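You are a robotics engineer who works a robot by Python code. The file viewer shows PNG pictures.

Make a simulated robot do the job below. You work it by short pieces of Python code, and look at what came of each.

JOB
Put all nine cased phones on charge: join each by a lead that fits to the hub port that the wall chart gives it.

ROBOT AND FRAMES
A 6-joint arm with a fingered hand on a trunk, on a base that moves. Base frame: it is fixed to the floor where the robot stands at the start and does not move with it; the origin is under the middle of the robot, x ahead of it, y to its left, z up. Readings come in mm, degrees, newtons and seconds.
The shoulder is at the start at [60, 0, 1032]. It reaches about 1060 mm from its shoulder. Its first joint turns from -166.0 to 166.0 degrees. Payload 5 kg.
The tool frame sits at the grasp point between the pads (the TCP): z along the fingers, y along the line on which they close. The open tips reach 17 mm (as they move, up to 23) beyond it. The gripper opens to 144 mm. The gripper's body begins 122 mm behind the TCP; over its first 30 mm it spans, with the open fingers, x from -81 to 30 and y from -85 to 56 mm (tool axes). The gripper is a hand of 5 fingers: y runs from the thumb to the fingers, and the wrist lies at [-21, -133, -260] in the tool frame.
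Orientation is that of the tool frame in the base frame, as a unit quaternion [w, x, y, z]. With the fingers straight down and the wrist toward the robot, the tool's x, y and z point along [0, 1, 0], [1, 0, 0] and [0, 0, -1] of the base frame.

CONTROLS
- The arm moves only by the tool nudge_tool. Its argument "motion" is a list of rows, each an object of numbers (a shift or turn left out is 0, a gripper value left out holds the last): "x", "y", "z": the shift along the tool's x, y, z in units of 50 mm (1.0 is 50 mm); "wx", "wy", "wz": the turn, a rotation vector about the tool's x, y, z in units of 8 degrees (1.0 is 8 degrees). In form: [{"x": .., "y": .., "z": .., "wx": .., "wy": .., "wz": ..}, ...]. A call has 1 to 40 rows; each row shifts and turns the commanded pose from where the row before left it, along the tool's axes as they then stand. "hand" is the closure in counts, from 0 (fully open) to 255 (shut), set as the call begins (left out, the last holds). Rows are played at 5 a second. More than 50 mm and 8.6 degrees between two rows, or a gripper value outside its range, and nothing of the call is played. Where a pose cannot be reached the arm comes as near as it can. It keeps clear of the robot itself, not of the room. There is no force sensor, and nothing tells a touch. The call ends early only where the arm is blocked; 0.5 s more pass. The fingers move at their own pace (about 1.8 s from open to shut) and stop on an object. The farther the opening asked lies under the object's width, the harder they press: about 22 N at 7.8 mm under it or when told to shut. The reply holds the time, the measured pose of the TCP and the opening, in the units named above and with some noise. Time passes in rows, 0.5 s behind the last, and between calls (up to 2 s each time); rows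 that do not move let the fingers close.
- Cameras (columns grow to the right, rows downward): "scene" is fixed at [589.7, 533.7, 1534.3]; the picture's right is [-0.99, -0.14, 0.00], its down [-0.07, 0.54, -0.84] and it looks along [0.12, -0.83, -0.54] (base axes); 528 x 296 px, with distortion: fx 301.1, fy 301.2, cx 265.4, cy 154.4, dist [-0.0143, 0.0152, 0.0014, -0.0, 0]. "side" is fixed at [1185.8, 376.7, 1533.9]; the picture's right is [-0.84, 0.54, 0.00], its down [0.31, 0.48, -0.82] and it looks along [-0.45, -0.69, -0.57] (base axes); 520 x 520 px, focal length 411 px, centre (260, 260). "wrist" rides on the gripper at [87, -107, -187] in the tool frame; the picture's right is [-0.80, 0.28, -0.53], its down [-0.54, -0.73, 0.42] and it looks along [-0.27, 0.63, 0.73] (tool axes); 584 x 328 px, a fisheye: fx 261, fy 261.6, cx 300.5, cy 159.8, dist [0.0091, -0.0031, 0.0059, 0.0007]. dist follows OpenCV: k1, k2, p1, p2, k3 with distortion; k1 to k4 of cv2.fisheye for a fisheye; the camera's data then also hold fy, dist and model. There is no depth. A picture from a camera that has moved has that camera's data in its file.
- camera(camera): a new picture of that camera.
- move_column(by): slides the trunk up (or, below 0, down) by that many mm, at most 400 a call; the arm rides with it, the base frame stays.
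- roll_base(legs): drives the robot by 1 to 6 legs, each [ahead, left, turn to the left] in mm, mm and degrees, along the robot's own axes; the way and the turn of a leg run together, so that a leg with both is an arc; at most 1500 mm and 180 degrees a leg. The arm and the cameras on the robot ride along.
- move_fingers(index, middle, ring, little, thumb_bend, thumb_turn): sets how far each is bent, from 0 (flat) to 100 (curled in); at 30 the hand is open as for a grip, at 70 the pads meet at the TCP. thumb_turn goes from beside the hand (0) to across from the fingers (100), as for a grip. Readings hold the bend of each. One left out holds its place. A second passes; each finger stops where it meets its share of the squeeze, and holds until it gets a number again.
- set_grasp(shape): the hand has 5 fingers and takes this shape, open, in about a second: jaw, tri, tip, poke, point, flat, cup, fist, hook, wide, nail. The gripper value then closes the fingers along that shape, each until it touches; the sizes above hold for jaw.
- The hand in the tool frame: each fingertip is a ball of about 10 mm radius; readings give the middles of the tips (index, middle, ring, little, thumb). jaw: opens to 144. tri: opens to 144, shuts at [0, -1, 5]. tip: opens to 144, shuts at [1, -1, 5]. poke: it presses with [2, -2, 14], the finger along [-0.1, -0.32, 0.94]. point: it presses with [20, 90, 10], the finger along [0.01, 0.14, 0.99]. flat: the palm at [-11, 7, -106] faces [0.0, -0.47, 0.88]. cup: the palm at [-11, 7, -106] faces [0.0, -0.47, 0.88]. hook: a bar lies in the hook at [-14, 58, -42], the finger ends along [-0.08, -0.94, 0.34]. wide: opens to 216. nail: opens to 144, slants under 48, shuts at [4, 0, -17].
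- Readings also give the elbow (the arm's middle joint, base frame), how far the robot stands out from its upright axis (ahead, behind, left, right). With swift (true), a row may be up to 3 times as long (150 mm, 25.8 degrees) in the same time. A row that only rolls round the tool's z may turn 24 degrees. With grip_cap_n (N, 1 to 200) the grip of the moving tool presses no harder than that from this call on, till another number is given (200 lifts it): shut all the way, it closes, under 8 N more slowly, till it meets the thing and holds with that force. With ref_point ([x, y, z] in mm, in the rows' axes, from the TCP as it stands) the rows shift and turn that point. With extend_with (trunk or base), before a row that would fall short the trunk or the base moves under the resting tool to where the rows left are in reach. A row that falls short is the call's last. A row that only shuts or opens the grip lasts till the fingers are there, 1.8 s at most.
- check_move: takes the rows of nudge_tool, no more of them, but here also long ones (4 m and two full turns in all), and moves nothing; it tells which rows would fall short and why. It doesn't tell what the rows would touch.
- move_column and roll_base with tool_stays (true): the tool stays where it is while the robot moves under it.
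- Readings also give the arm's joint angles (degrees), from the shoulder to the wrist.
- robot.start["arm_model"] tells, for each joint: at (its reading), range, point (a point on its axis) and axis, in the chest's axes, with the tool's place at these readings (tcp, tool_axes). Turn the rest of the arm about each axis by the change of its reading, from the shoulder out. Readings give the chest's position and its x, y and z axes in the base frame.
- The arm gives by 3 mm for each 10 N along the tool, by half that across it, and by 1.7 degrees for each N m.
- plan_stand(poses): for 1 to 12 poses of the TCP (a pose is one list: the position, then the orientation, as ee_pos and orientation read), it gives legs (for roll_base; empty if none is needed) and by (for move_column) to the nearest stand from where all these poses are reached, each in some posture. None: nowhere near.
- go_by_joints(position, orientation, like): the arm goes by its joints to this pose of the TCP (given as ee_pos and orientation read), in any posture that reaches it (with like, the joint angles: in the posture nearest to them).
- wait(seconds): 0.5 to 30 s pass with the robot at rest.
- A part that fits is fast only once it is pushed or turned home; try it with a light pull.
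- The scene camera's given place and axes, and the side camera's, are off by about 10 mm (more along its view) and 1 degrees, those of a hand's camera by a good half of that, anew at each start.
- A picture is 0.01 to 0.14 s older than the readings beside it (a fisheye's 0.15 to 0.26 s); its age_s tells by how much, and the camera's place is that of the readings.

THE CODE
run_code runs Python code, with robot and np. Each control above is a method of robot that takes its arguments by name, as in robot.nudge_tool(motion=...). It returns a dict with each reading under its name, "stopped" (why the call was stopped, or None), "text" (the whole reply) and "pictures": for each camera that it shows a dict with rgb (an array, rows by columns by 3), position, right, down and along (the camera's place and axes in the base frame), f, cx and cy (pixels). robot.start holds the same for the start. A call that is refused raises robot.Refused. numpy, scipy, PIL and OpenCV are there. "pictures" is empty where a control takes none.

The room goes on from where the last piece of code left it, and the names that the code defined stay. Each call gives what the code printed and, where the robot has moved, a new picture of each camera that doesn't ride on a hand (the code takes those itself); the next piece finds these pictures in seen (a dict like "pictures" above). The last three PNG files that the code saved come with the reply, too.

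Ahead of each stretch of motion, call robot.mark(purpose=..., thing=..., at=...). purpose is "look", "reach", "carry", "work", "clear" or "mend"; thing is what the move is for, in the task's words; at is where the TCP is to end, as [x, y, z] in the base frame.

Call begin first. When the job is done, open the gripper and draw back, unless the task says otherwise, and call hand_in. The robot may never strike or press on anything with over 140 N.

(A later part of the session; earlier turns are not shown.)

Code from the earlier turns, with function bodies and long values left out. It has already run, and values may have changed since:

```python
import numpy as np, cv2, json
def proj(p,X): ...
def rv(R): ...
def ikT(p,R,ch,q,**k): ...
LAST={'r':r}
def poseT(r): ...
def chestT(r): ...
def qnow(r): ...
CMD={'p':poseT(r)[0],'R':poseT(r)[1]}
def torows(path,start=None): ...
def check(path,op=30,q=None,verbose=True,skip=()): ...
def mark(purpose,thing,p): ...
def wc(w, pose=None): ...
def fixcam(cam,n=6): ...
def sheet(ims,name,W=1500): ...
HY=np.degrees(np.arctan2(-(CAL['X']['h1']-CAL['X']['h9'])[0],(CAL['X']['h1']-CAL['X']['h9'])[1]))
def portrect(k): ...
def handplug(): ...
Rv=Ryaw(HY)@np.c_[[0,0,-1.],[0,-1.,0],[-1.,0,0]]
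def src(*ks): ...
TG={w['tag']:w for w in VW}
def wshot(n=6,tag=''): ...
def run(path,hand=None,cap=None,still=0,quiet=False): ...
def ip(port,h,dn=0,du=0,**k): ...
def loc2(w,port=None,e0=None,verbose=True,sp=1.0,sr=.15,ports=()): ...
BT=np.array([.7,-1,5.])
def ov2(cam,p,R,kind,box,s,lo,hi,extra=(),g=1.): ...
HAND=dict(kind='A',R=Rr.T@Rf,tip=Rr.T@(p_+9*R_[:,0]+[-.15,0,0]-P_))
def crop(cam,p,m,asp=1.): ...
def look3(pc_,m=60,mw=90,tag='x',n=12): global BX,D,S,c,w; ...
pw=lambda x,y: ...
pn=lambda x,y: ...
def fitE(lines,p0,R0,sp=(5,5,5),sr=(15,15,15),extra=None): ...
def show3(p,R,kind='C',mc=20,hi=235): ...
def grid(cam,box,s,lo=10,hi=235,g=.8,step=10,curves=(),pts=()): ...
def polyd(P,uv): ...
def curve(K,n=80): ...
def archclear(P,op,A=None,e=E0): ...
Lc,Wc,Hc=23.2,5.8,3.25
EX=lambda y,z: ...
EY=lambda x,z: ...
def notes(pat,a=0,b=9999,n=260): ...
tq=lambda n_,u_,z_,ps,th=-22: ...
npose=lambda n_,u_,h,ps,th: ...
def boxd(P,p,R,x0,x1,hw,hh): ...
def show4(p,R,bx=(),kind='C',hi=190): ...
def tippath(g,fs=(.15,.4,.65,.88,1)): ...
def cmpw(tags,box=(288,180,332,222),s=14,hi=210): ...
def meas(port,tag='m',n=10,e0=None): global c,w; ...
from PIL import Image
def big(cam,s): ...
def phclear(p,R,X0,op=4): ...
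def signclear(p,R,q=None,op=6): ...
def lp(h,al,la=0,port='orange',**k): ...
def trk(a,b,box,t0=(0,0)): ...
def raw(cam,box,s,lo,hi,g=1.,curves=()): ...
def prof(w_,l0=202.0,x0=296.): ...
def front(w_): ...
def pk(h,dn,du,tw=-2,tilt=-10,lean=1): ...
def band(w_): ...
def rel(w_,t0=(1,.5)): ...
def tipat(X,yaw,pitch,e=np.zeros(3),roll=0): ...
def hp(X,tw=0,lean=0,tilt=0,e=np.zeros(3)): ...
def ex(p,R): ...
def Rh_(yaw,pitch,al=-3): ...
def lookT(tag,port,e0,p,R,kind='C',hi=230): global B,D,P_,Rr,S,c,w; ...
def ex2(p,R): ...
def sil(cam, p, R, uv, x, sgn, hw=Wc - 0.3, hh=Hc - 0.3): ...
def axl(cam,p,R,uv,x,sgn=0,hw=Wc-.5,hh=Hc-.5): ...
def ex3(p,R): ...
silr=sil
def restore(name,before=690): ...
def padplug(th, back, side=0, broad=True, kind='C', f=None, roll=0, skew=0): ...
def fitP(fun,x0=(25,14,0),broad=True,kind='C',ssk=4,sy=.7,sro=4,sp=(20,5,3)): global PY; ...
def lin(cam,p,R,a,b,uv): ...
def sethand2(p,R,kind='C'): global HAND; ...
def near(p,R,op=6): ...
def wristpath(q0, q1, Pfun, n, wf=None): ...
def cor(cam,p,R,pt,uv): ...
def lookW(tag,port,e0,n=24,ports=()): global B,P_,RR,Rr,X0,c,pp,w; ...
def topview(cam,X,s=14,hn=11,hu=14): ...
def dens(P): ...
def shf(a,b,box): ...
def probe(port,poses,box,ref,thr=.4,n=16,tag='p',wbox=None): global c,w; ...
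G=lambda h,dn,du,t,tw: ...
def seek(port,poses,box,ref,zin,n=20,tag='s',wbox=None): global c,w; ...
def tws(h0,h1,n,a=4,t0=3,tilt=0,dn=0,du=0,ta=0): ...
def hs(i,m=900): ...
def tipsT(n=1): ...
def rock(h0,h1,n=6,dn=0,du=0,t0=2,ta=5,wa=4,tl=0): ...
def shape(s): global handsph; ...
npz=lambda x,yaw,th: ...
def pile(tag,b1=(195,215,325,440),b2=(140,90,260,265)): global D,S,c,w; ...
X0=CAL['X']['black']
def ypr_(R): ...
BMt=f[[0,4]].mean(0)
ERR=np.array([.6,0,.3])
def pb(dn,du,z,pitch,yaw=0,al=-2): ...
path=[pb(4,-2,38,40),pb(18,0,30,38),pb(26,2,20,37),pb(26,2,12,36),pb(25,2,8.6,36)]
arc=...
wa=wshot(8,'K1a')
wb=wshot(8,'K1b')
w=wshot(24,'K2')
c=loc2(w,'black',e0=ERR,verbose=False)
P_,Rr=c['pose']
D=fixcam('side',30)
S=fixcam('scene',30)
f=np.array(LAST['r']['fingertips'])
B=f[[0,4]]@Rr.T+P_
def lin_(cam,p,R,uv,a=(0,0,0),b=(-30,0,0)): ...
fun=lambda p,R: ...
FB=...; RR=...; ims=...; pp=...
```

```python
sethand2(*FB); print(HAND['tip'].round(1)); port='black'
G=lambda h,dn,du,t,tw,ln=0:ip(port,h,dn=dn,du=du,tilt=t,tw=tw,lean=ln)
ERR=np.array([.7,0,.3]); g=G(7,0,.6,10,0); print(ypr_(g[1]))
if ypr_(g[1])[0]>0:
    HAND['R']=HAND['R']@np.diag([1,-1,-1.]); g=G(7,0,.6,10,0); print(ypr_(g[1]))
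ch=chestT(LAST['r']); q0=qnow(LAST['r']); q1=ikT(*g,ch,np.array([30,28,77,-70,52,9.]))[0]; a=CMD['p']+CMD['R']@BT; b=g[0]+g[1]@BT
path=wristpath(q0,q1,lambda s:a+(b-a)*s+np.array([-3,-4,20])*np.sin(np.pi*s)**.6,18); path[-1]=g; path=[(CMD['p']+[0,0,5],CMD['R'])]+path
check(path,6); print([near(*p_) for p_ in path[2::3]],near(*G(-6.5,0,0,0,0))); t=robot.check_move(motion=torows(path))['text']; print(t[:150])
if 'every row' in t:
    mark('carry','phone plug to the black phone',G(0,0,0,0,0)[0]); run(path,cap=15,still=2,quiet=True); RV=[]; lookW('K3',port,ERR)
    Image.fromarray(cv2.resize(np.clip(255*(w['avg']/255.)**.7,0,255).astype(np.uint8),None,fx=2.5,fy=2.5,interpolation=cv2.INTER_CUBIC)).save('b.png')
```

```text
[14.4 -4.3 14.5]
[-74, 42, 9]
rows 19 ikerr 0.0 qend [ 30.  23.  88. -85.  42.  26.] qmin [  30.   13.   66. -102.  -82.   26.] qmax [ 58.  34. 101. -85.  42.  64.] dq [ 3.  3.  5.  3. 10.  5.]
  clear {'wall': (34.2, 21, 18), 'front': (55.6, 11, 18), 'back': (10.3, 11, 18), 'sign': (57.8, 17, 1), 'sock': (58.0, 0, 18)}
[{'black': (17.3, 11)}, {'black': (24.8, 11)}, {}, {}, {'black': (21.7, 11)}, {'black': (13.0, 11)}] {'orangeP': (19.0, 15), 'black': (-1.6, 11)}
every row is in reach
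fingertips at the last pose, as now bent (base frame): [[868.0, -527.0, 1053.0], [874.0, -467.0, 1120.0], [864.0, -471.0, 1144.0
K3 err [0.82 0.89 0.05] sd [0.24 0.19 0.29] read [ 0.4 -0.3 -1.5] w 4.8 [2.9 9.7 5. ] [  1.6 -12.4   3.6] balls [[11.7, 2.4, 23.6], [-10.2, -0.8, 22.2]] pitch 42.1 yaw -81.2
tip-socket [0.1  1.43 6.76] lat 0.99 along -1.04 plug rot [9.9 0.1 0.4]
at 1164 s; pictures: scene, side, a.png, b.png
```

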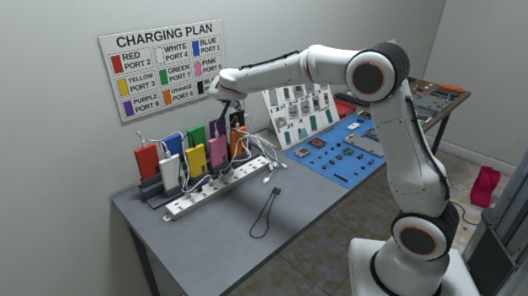

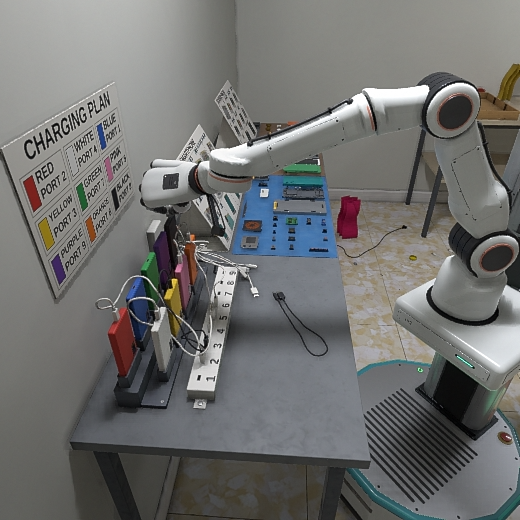

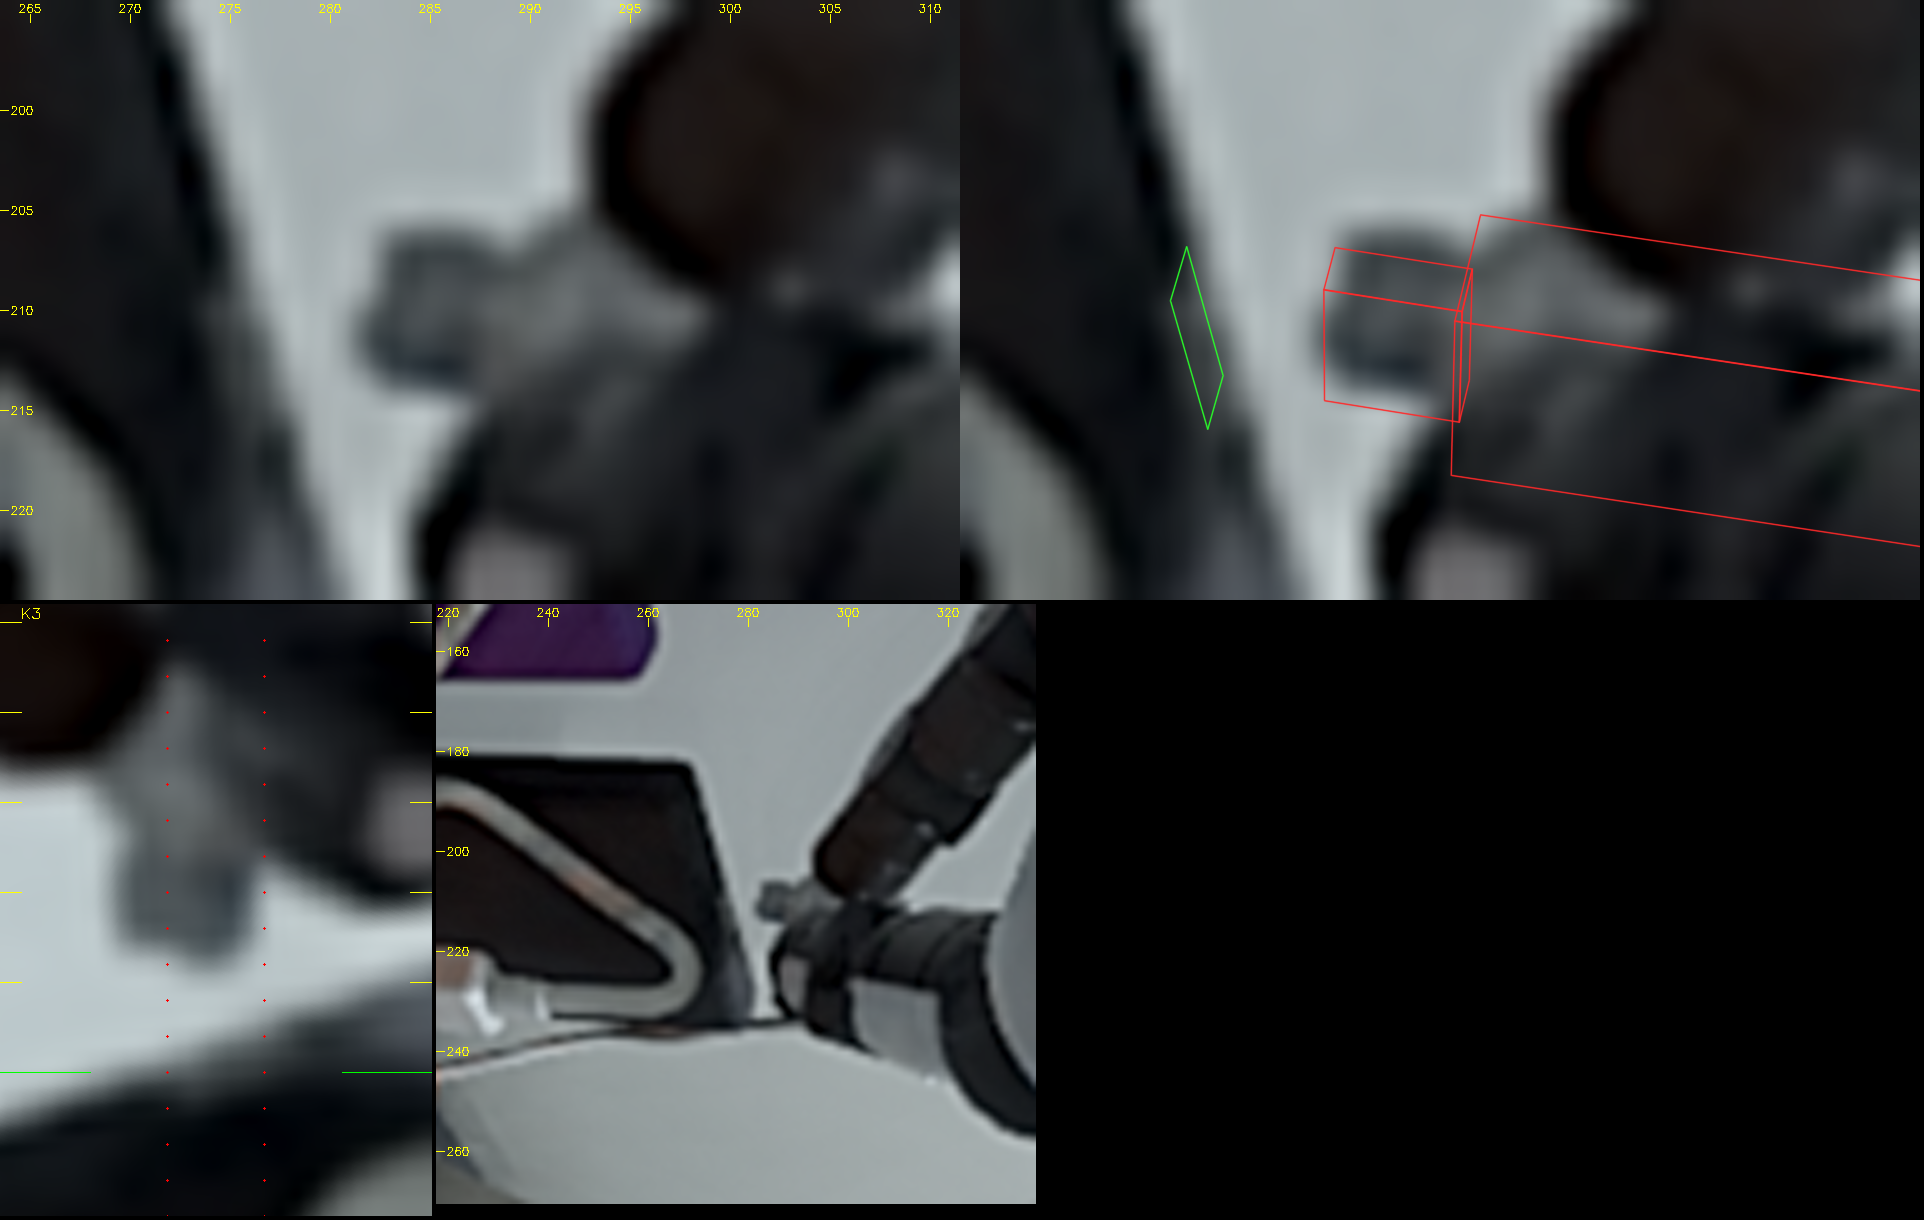

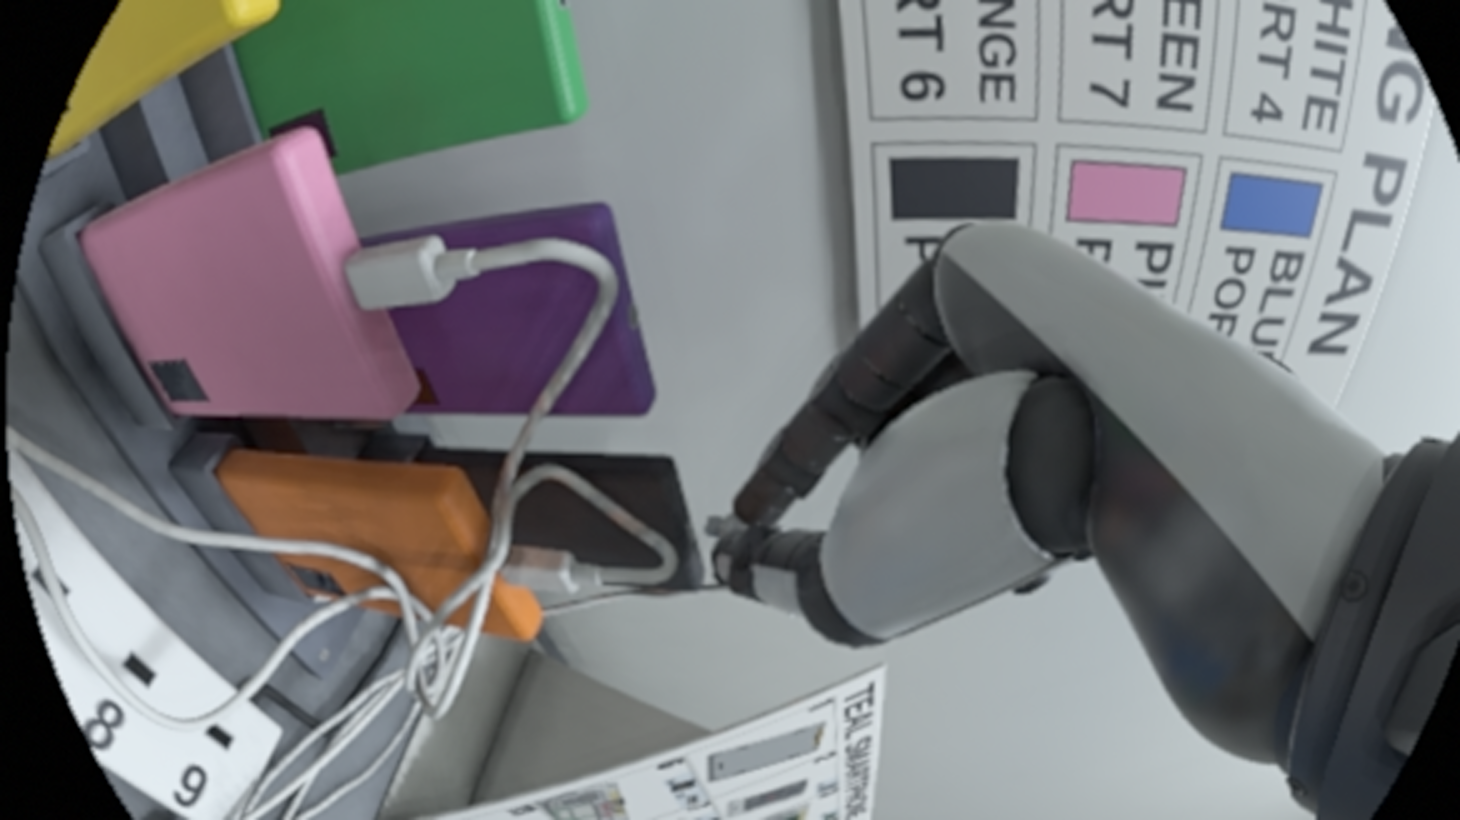

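```python
fun=lambda p,R:np.r_[[silr(c,p,R,(284,206.1),5.,-1,3.9,1.1)/.4,silr(c,p,R,(288,206.9),1.2,-1,3.9,1.1)/.5,silr(c,p,R,(283.5,213.8),4.5,1,3.9,1.1)/.4,silr(c,p,R,(286.5,214.3),2,1,3.9,1.1)/.5,
   silr(c,p,R,(292.5,205.2),-2.5,-1)/.7,axl(c,p,R,(282.1,210),6.5,-1,1,1)/.4]]
pp,RR=fitP(fun,x0=(22,10,2.5),broad=True,ssk=3,sro=6,sp=(6,2,1.5)); sethand2(pp,RR)
if ypr_(G(7,0,0,10,0)[1])[0]>0: HAND['R']=HAND['R']@np.diag([1,-1,-1.])
print('tip',(pp+6.5*RR[:,0]-X0).round(1),'rot',np.degrees(rv(Rr@HAND['R']@Rv.T)).round(1),HAND['tip'].round(1),ypr_(G(0,0,0,18,0)[1])); o0=ov2(c,pp,RR,'C',(272,198,316,222),20,5,200,[portrect(port)],g=.7)
ERR=np.array([.8,.6,.1]); mark('work','plug into the black phone',G(-6.5,0,0,0,0)[0])
run([G(6,0,.8,18,0),G(4.6,0,.8,18,0)],still=1,quiet=True); lookW('K4',port,ERR); ERR=.5*ERR+.5*c['err']; PB=(283,203,297,216); res=[]; pr=None; tg=[]
for i,dn in enumerate([0,.8,-.8,1.6,-1.6]):
    du=.8-1.1*dn
    run(([G(2,*pr,18,0),G(4.2,*pr,18,0),G(4.2,dn,du,18,0)] if pr else [])+[G(3.4,dn,du,18,0),G(2.,dn,du,18,0),G(.6,dn,du,18,0),G(-.5,dn,du,18,0)],quiet=True); pr=(dn,du)
    tg.append('Kp%d'%i); w=wshot(16,tg[-1]); c=loc2(w,port,e0=ERR+[0,0,.8],verbose=False); P_,Rr=c['pose']; o=P_+Rr@HAND['tip']-X0; s=shf(TG['K4'],w,(288,203,300,212)); res.append(o[2])
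    print(i,'tip',o.round(2),'err',c['err'].round(2),'px',s.round(2),'read',(poseT(LAST['r'])[0]-CMD['p']).round(1),LAST['r']['fingertips'][0],LAST['r']['fingertips'][4])
    if o[2]<.1 or (i and o[2]<max(res)-1.1): print('dip'); break
sheet([o0]+[grid(wc(TG[t]),(274,200,304,222),21,5,160,.7,step=5,curves=[]) for t in['K4']+tg],'a.png',1960)
```

```text
th,back,side,skew,roll,dy [26.3  9.2  3.1 -1.7 11.9 -0.3] sd [6.2 0.4 1.3 3.2 5.9 0.7] res [0.2 0.4 0.8 0.3 0.3 0.1]
tip [0.9 2.4 7. ] rot [16.8  0.9 -2.4] [14.9 -3.4 13.8] [-70, 43, 10]
K4 err [ 0.33  0.73 -0.08] sd [0.24 0.18 0.28] read [ 0.5  1.2 -1.7] w 4.3 [2.9 9.7 5. ] [  0.8 -13.5   3.9] balls [[10.0, 1.0, 21.2], [-12.7, -4.1, 19.5]] pitch 42.8 yaw -78.9
tip-socket [-0.54  0.88  4.42] lat 0.21 along -1.01 plug rot [17.9  0.2  0.3]
0 tip [0.55 1.39 0.76] err [1.16 1.3  1.26] px [ 0.13 -0.06] read [ 1.8  1.7 -0.1] [2.3, 9.5, 5.7] [0.8, -13.5, 3.9]
1 tip [1.09 0.18 0.76] err [0.9  0.99 1.27] px [ 0.17 -0.02] read [ 1.5  0.8 -1.3] [2.3, 9.5, 5.7] [0.8, -13.5, 3.9]
2 tip [-0.08  1.59  0.41] err [1.33 0.65 0.92] px [ 0.32 -0.04] read [1.6 0.2 1.2] [1.5, 9.8, 4.8] [0.8, -13.5, 3.9]
3 tip [ 2.34 -1.16  0.88] err [1.37 0.5  1.39] px [ 0.03 -0.11] read [ 0.9 -0.5 -0.9] [1.5, 9.8, 4.8] [0.8, -13.5, 3.9]
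4 tip [-0.15  2.96  0.54] err [2.07 1.12 1.05] px [ 0.15 -0.22] read [ 3.3  2.1 -0.3] [1.5, 9.8, 4.8] [0.8, -13.5, 3.9]
at 1173 s; pictures: scene, side, a.png
```

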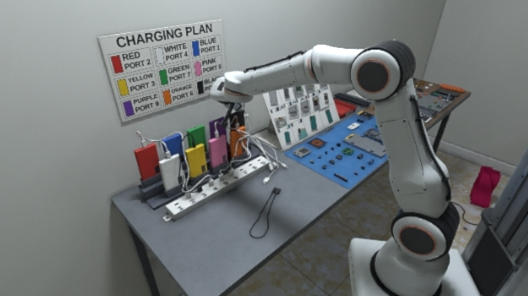

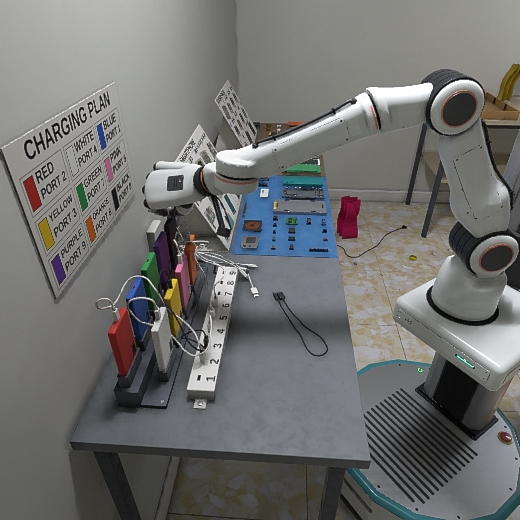

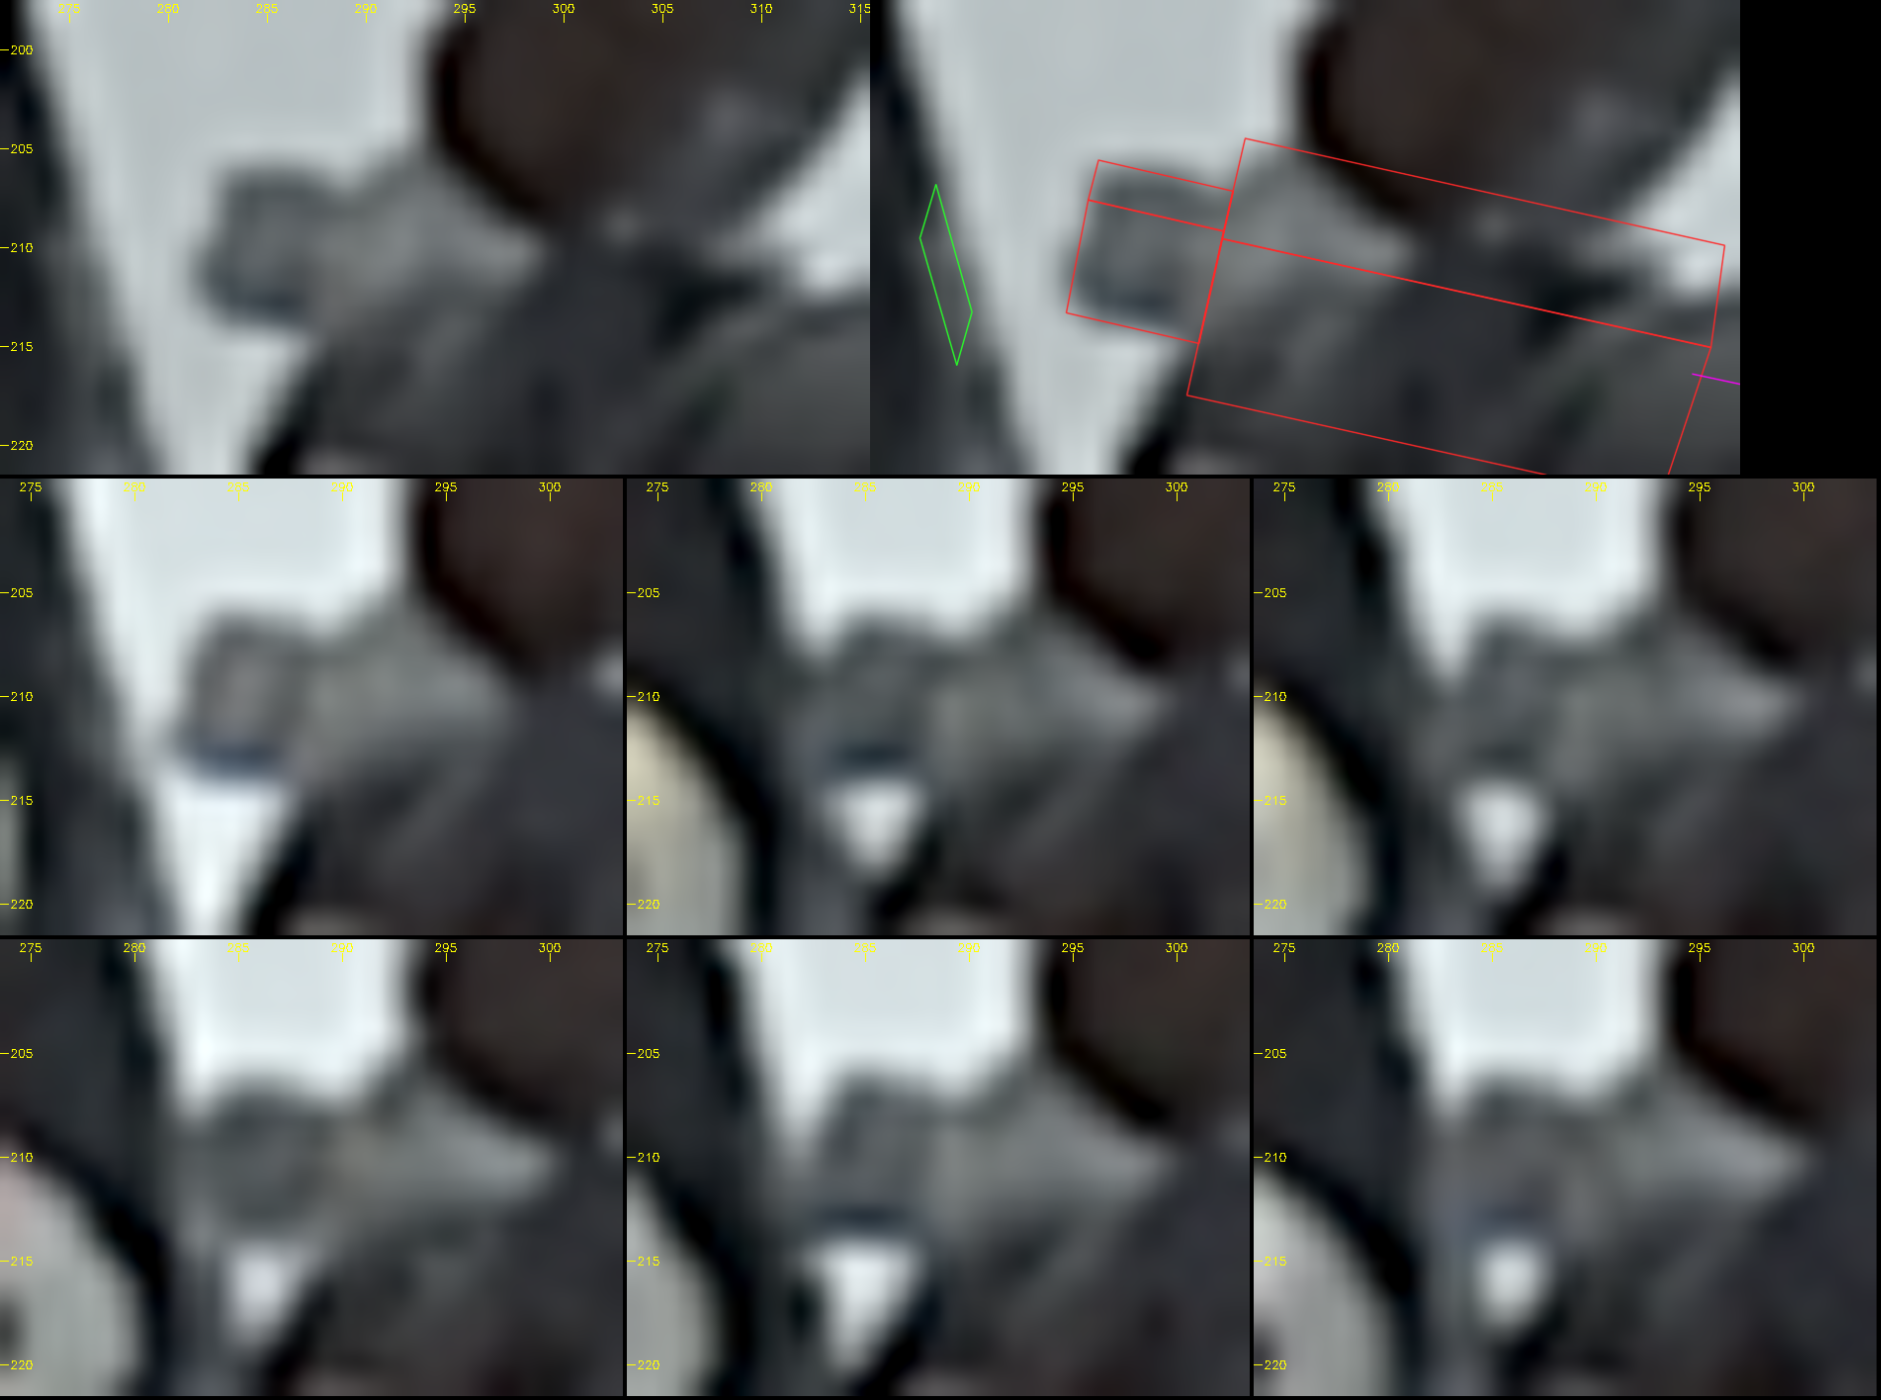

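```python
w=wshot(40,'K5'); c=loc2(w,port,e0=ERR+[1,.4,.9],verbose=False); P_,Rr=c['pose']; D=fixcam('side',40); S=fixcam('scene',50); ph,Rh=handplug(); pp,RR=P_+Rr@ph,Rr@Rh
sheet([grid(wc(TG[t]),(276,194,330,232),12,10,120,.8,step=5) for t in('K1b','K2','K3','K5','G3','w13')]+[ov2(D,pp,RR,'C',(156,196,186,228),15,10,230,[portrect(port)],g=.8),ov2(S,pp,RR,'C',(222,92,254,122),15,10,230,[portrect(port)],g=.8)],'a.png',1960)
```

```text
at 1173 s; pictures: a.png
```

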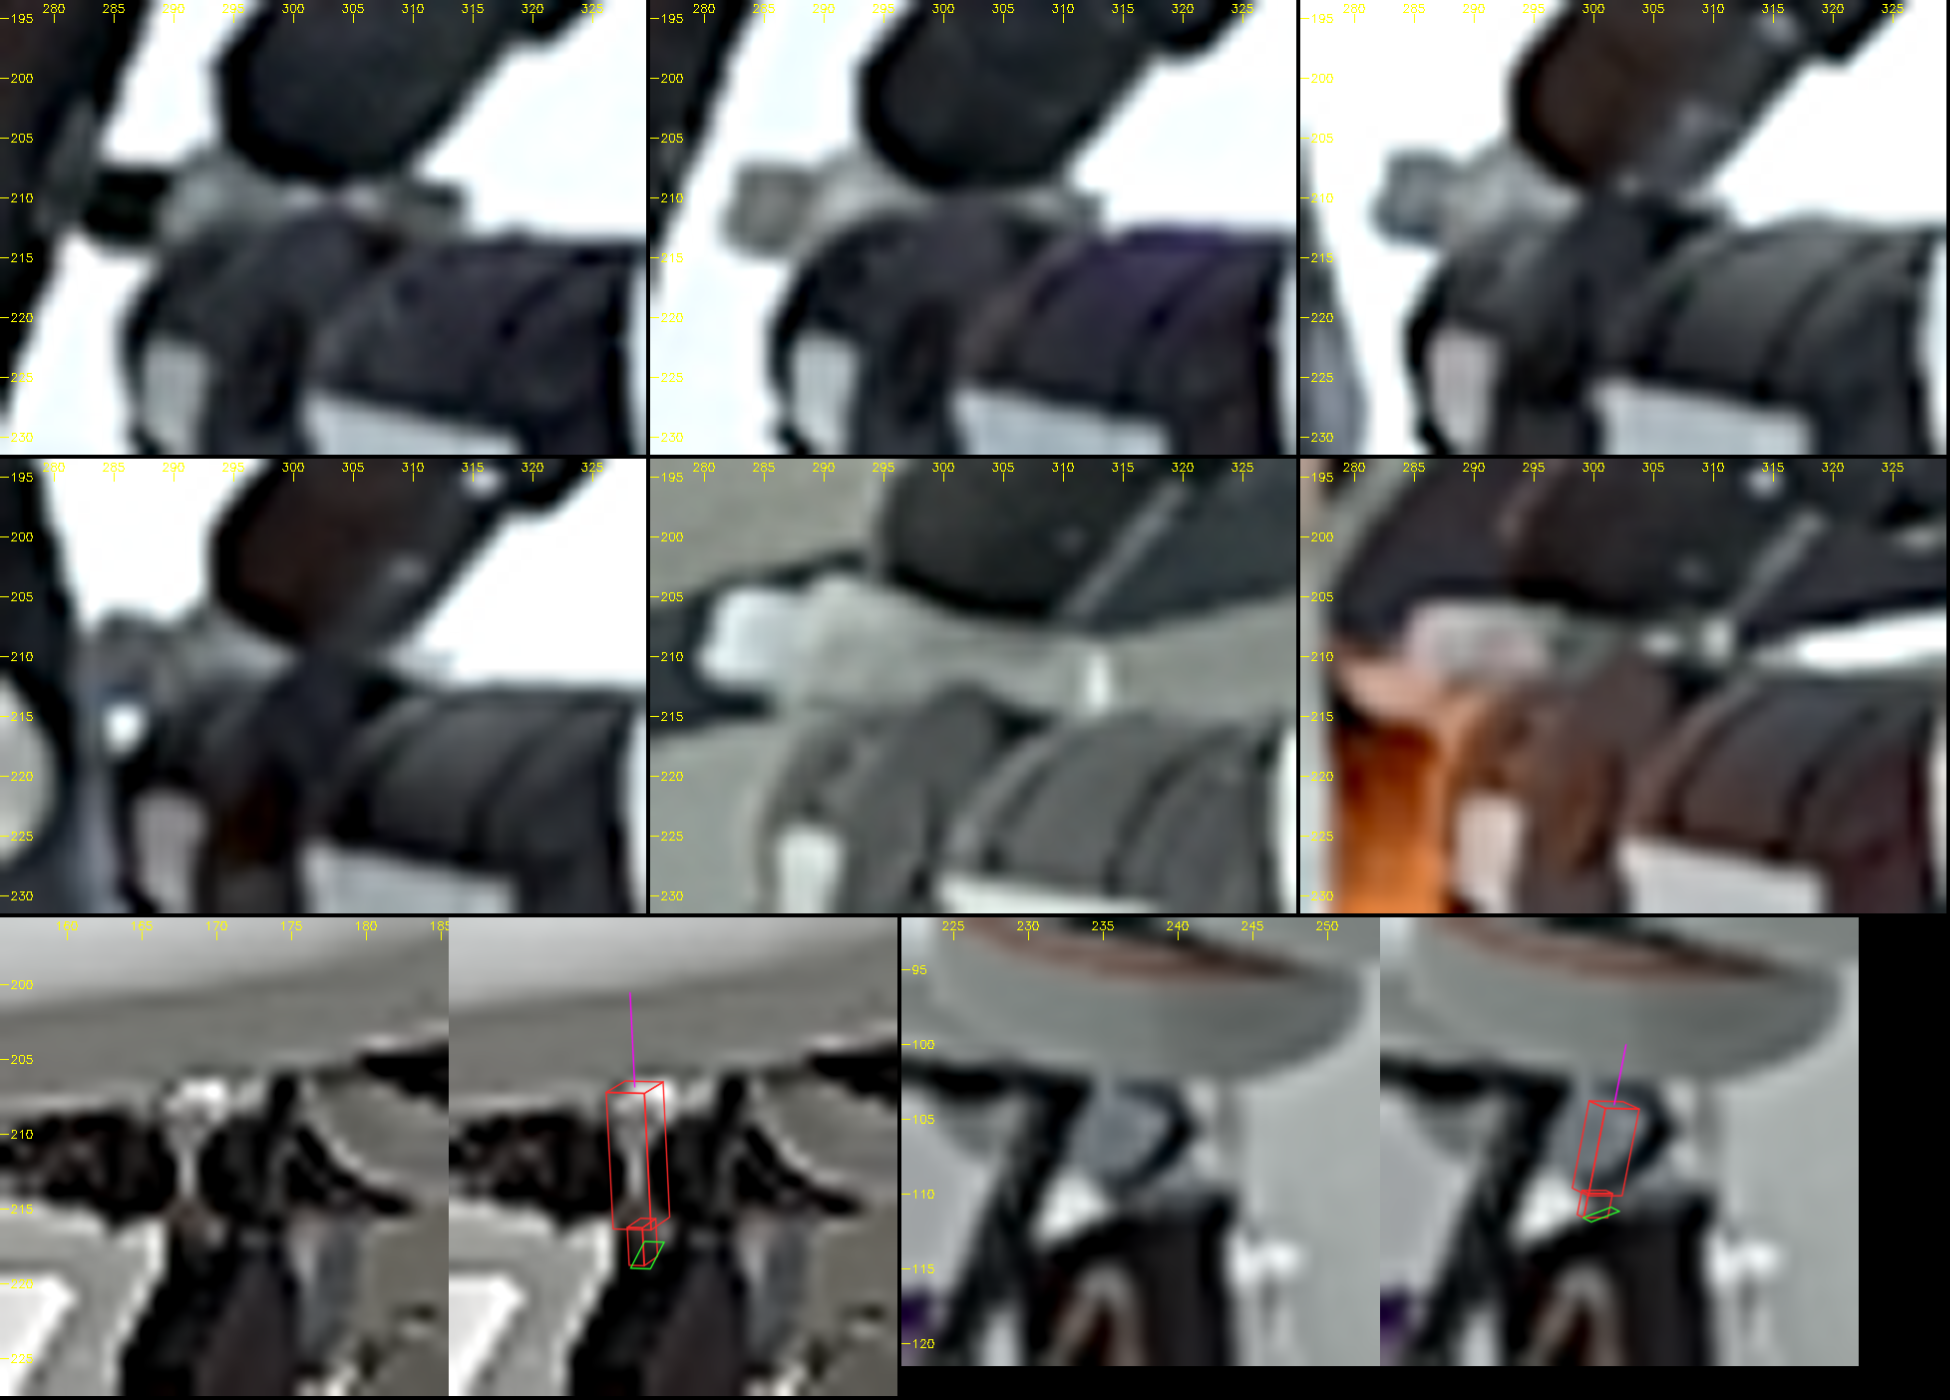

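```python
def slide(pts,tilt,tw,ref,zin,h=-.6,tag='d',box=(288,203,300,212)):
    global w,c,P_,Rr
    tg=[]
    for i,pt in enumerate(pts):
        run(pt if isinstance(pt,list) else [G(h,*pt,tilt,tw+2*(-1)**i),G(h,*pt,tilt,tw)],quiet=True); tg.append('%s%d'%(tag,i)); w=wshot(14,tg[-1]); c=loc2(w,port,e0=ERR+[0,0,.6],verbose=False); P_,Rr=c['pose']; o=P_+Rr@HAND['tip']-X0; s=shf(TG[ref],w,box)
        print(i,'tip',o.round(2),'err',c['err'].round(2),'px',s.round(2),'read',(poseT(LAST['r'])[0]-CMD['p']).round(1))
        if o[2]+max(0,s[0])<zin: print('dip'); return tg,True
    return tg,False
ERR=np.array([1.,.8,.1])
pts=[(-1.7,2.6),(-2.3,3.),(-2.9,3.6),[G(2,-2.5,3.4,18,0),G(4,-1,2,18,0),G(4,1,-.8,18,0),G(3,1,-.8,18,0),G(1,1,-.8,18,0),G(-.6,1,-.8,18,0)],(1.6,-1.4),(2.2,-2.),(2.8,-2.6),(3.4,-3.2)]
tg,ok=slide(pts,18,0,'K4',.05,h=-.8)
sheet([grid(wc(TG[t]),(274,200,304,222),16,5,160,.7,step=5,curves=[]) for t in tg],'a.png',1960)
```

```text
0 tip [-0.64  2.57 -0.08] err [2.07 0.95 0.82] px [ 0.05 -0.43] read [ 2.1  1.7 -1.1]
dip
at 1174 s; pictures: scene, side, a.png
```

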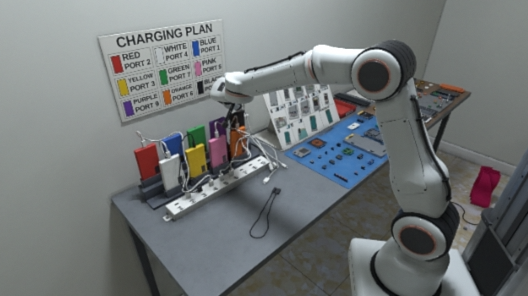

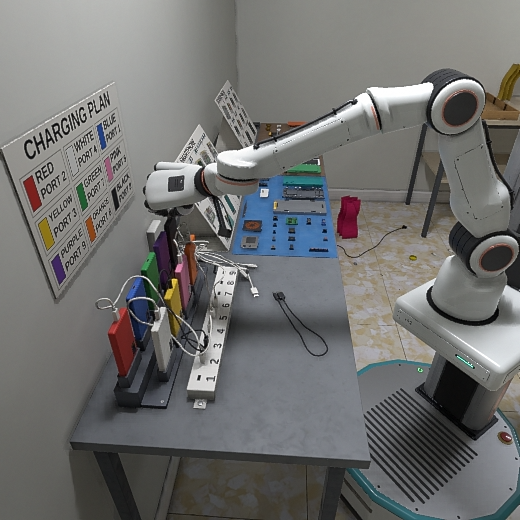

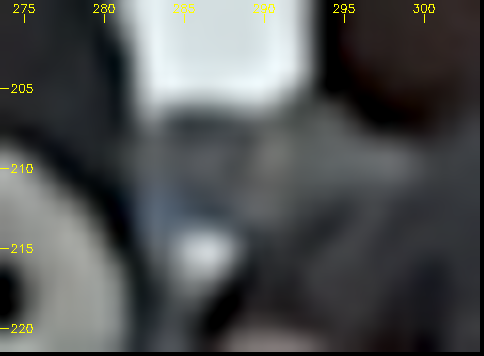

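```python
ERR=np.array([1.5,.9,.1])
pts=[[G(-.3,-.7,1.8,18,3),G(-.3,-.7,1.,18,-3),G(-.9,-.7,.8,18,0)],[G(-.5,-.7,.2,17,4),G(-.6,-.7,-.3,16,-4),G(-1.3,-.7,-.3,15,0)],[G(-1.2,-.7,-.4,12,4),G(-1.3,-.7,-.4,9,-4),G(-1.8,-.7,-.3,7,0)],[G(-1.8,-.7,-.3,4,4),G(-2.,-.7,-.2,2,-4),G(-2.6,-.7,0,1,0)]]
check(sum(pts,[]),6); tg,ok=slide(pts,18,0,'K4',-9,tag='e'); print(LAST['r']['fingertips'][0],LAST['r']['fingertips'][4],tipsT())
D=fixcam('side',30); ph,Rh=handplug(); pp,RR=P_+Rr@ph,Rr@Rh
sheet([grid(wc(TG[t]),(274,200,318,222),21,5,160,.7,step=5,curves=[portrect(port)] if 0 else []) for t in tg]+[ov2(c,pp,RR,'C',(272,198,316,222),20,5,200,[portrect(port)],g=.7),ov2(D,pp,RR,'C',(156,200,182,226),15,10,230,[portrect(port)],g=.8)],'a.png',1960)
```

```text
rows 12 ikerr 0.0 qend [  26.   25.   94. -110.   51.   34.] qmin [  26.   20.   89. -110.   32.   29.] qmax [ 32.  27.  97. -87.  55.  38.] dq [ 3.  5.  7.  7. 13.  8.]
  clear {'wall': (36.2, 21, 10), 'front': (42.3, 14, 11), 'back': (3.1, 11, 11), 'sock': (52.0, 0, 4)}
0 tip [-0.74  0.89  0.22] err [1.51 1.08 1.22] px [ 0.55 -0.26] read [ 1.5  0.4 -0. ]
1 tip [-0.6   0.19  0.18] err [1.6  1.42 1.58] px [ 0.23 -0.51] read [ 1.   2.4 -0.3]
2 tip [-0.6   0.01 -0.25] err [1.58 1.33 1.63] px [ 0.28 -0.44] read [1.5 1.7 0.1]
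3 tip [-0.38  0.44 -0.82] err [1.86 1.4  1.87] px [ 0.25 -0.36] read [1.9 0.7 0.7]
[1.5, 9.8, 4.8] [1.4, -12.1, 3.0] [[10.2, 5.1, 16.6], [-11.4, 1.5, 15.1]]
at 1179 s; pictures: scene, side, a.png
```

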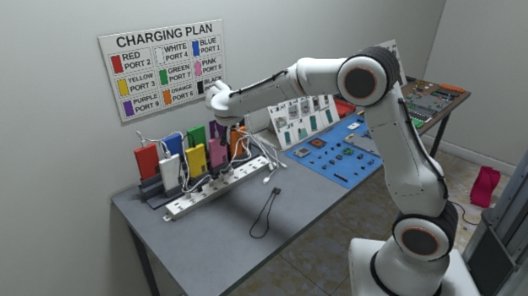

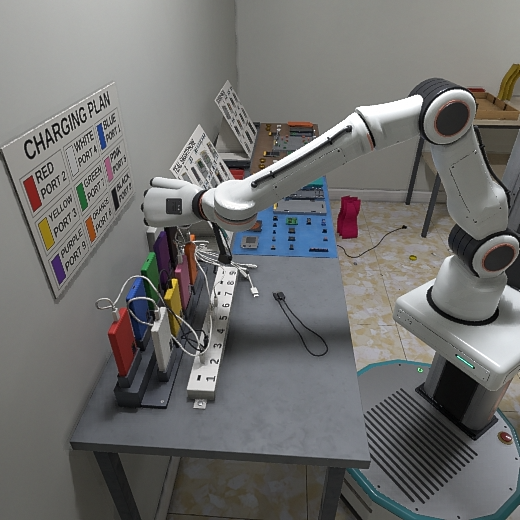

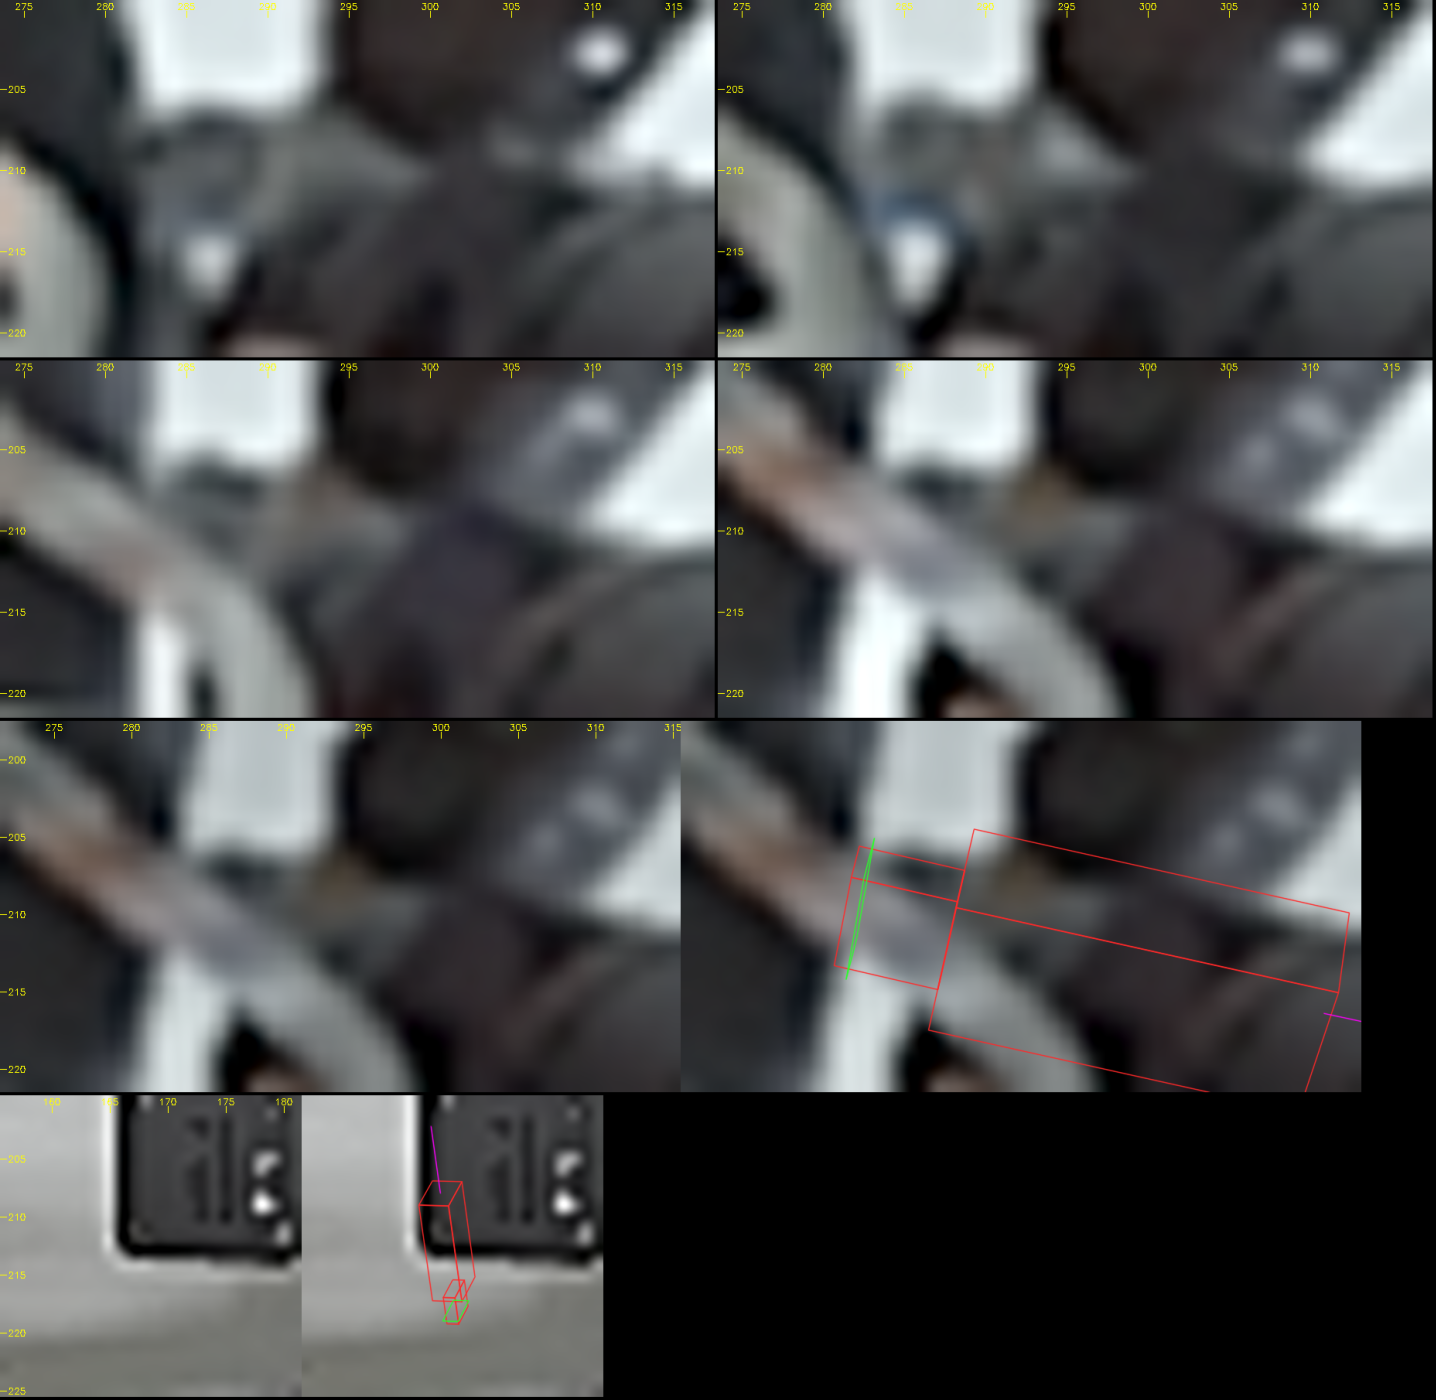

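```python
ERR=np.array([1.5,1.,.1]); G0=G; G=lambda h,dn,du,t,tw,ln=3:ip(port,h,dn=dn,du=du,tilt=t,tw=tw,lean=ln)
pts=[[G(0,-.7,0,3,0,0),G(2.5,-.7,.8,8,0,1),G(3.6,-.9,2,14,0,2),G(3.6,-1.1,2.6,18,0),G(2.2,-1.1,2.6,18,0),G(.5,-1.1,2.6,18,0),G(-1.,-1.1,2.6,18,0),G(-1.6,-1.1,2.6,18,0)],(-1.7,3.2),(-2.3,3.8),(-2.9,4.4),(-3.5,5.)]
tg,ok=slide(pts,18,0,'K4',-.3,h=-1.6,tag='f'); print(LAST['r']['fingertips'][0],LAST['r']['fingertips'][4],tipsT())
D=fixcam('side',40); ph,Rh=handplug(); pp,RR=P_+Rr@ph,Rr@Rh
sheet([grid(wc(TG[t]),(274,200,318,222),14,5,160,.7,step=5) for t in tg]+[ov2(c,pp,RR,'C',(272,198,316,222),20,5,200,[portrect(port)],g=.7),ov2(D,pp,RR,'C',(158,202,180,224),24,10,200,[portrect(port)],g=.7)],'a.png',1960)
```

```text
0 tip [-1.15  2.19 -1.23] err [1.55 0.76 0.47] px [-1.65  7.81] read [ 1.6  0.8 -2.3]
dip
[4.3, 6.3, 5.6] [0.0, -6.5, 4.3] [[7.0, 2.4, 13.2], [-5.5, -2.2, 15.7]]
at 1191 s; pictures: scene, side, a.png
```

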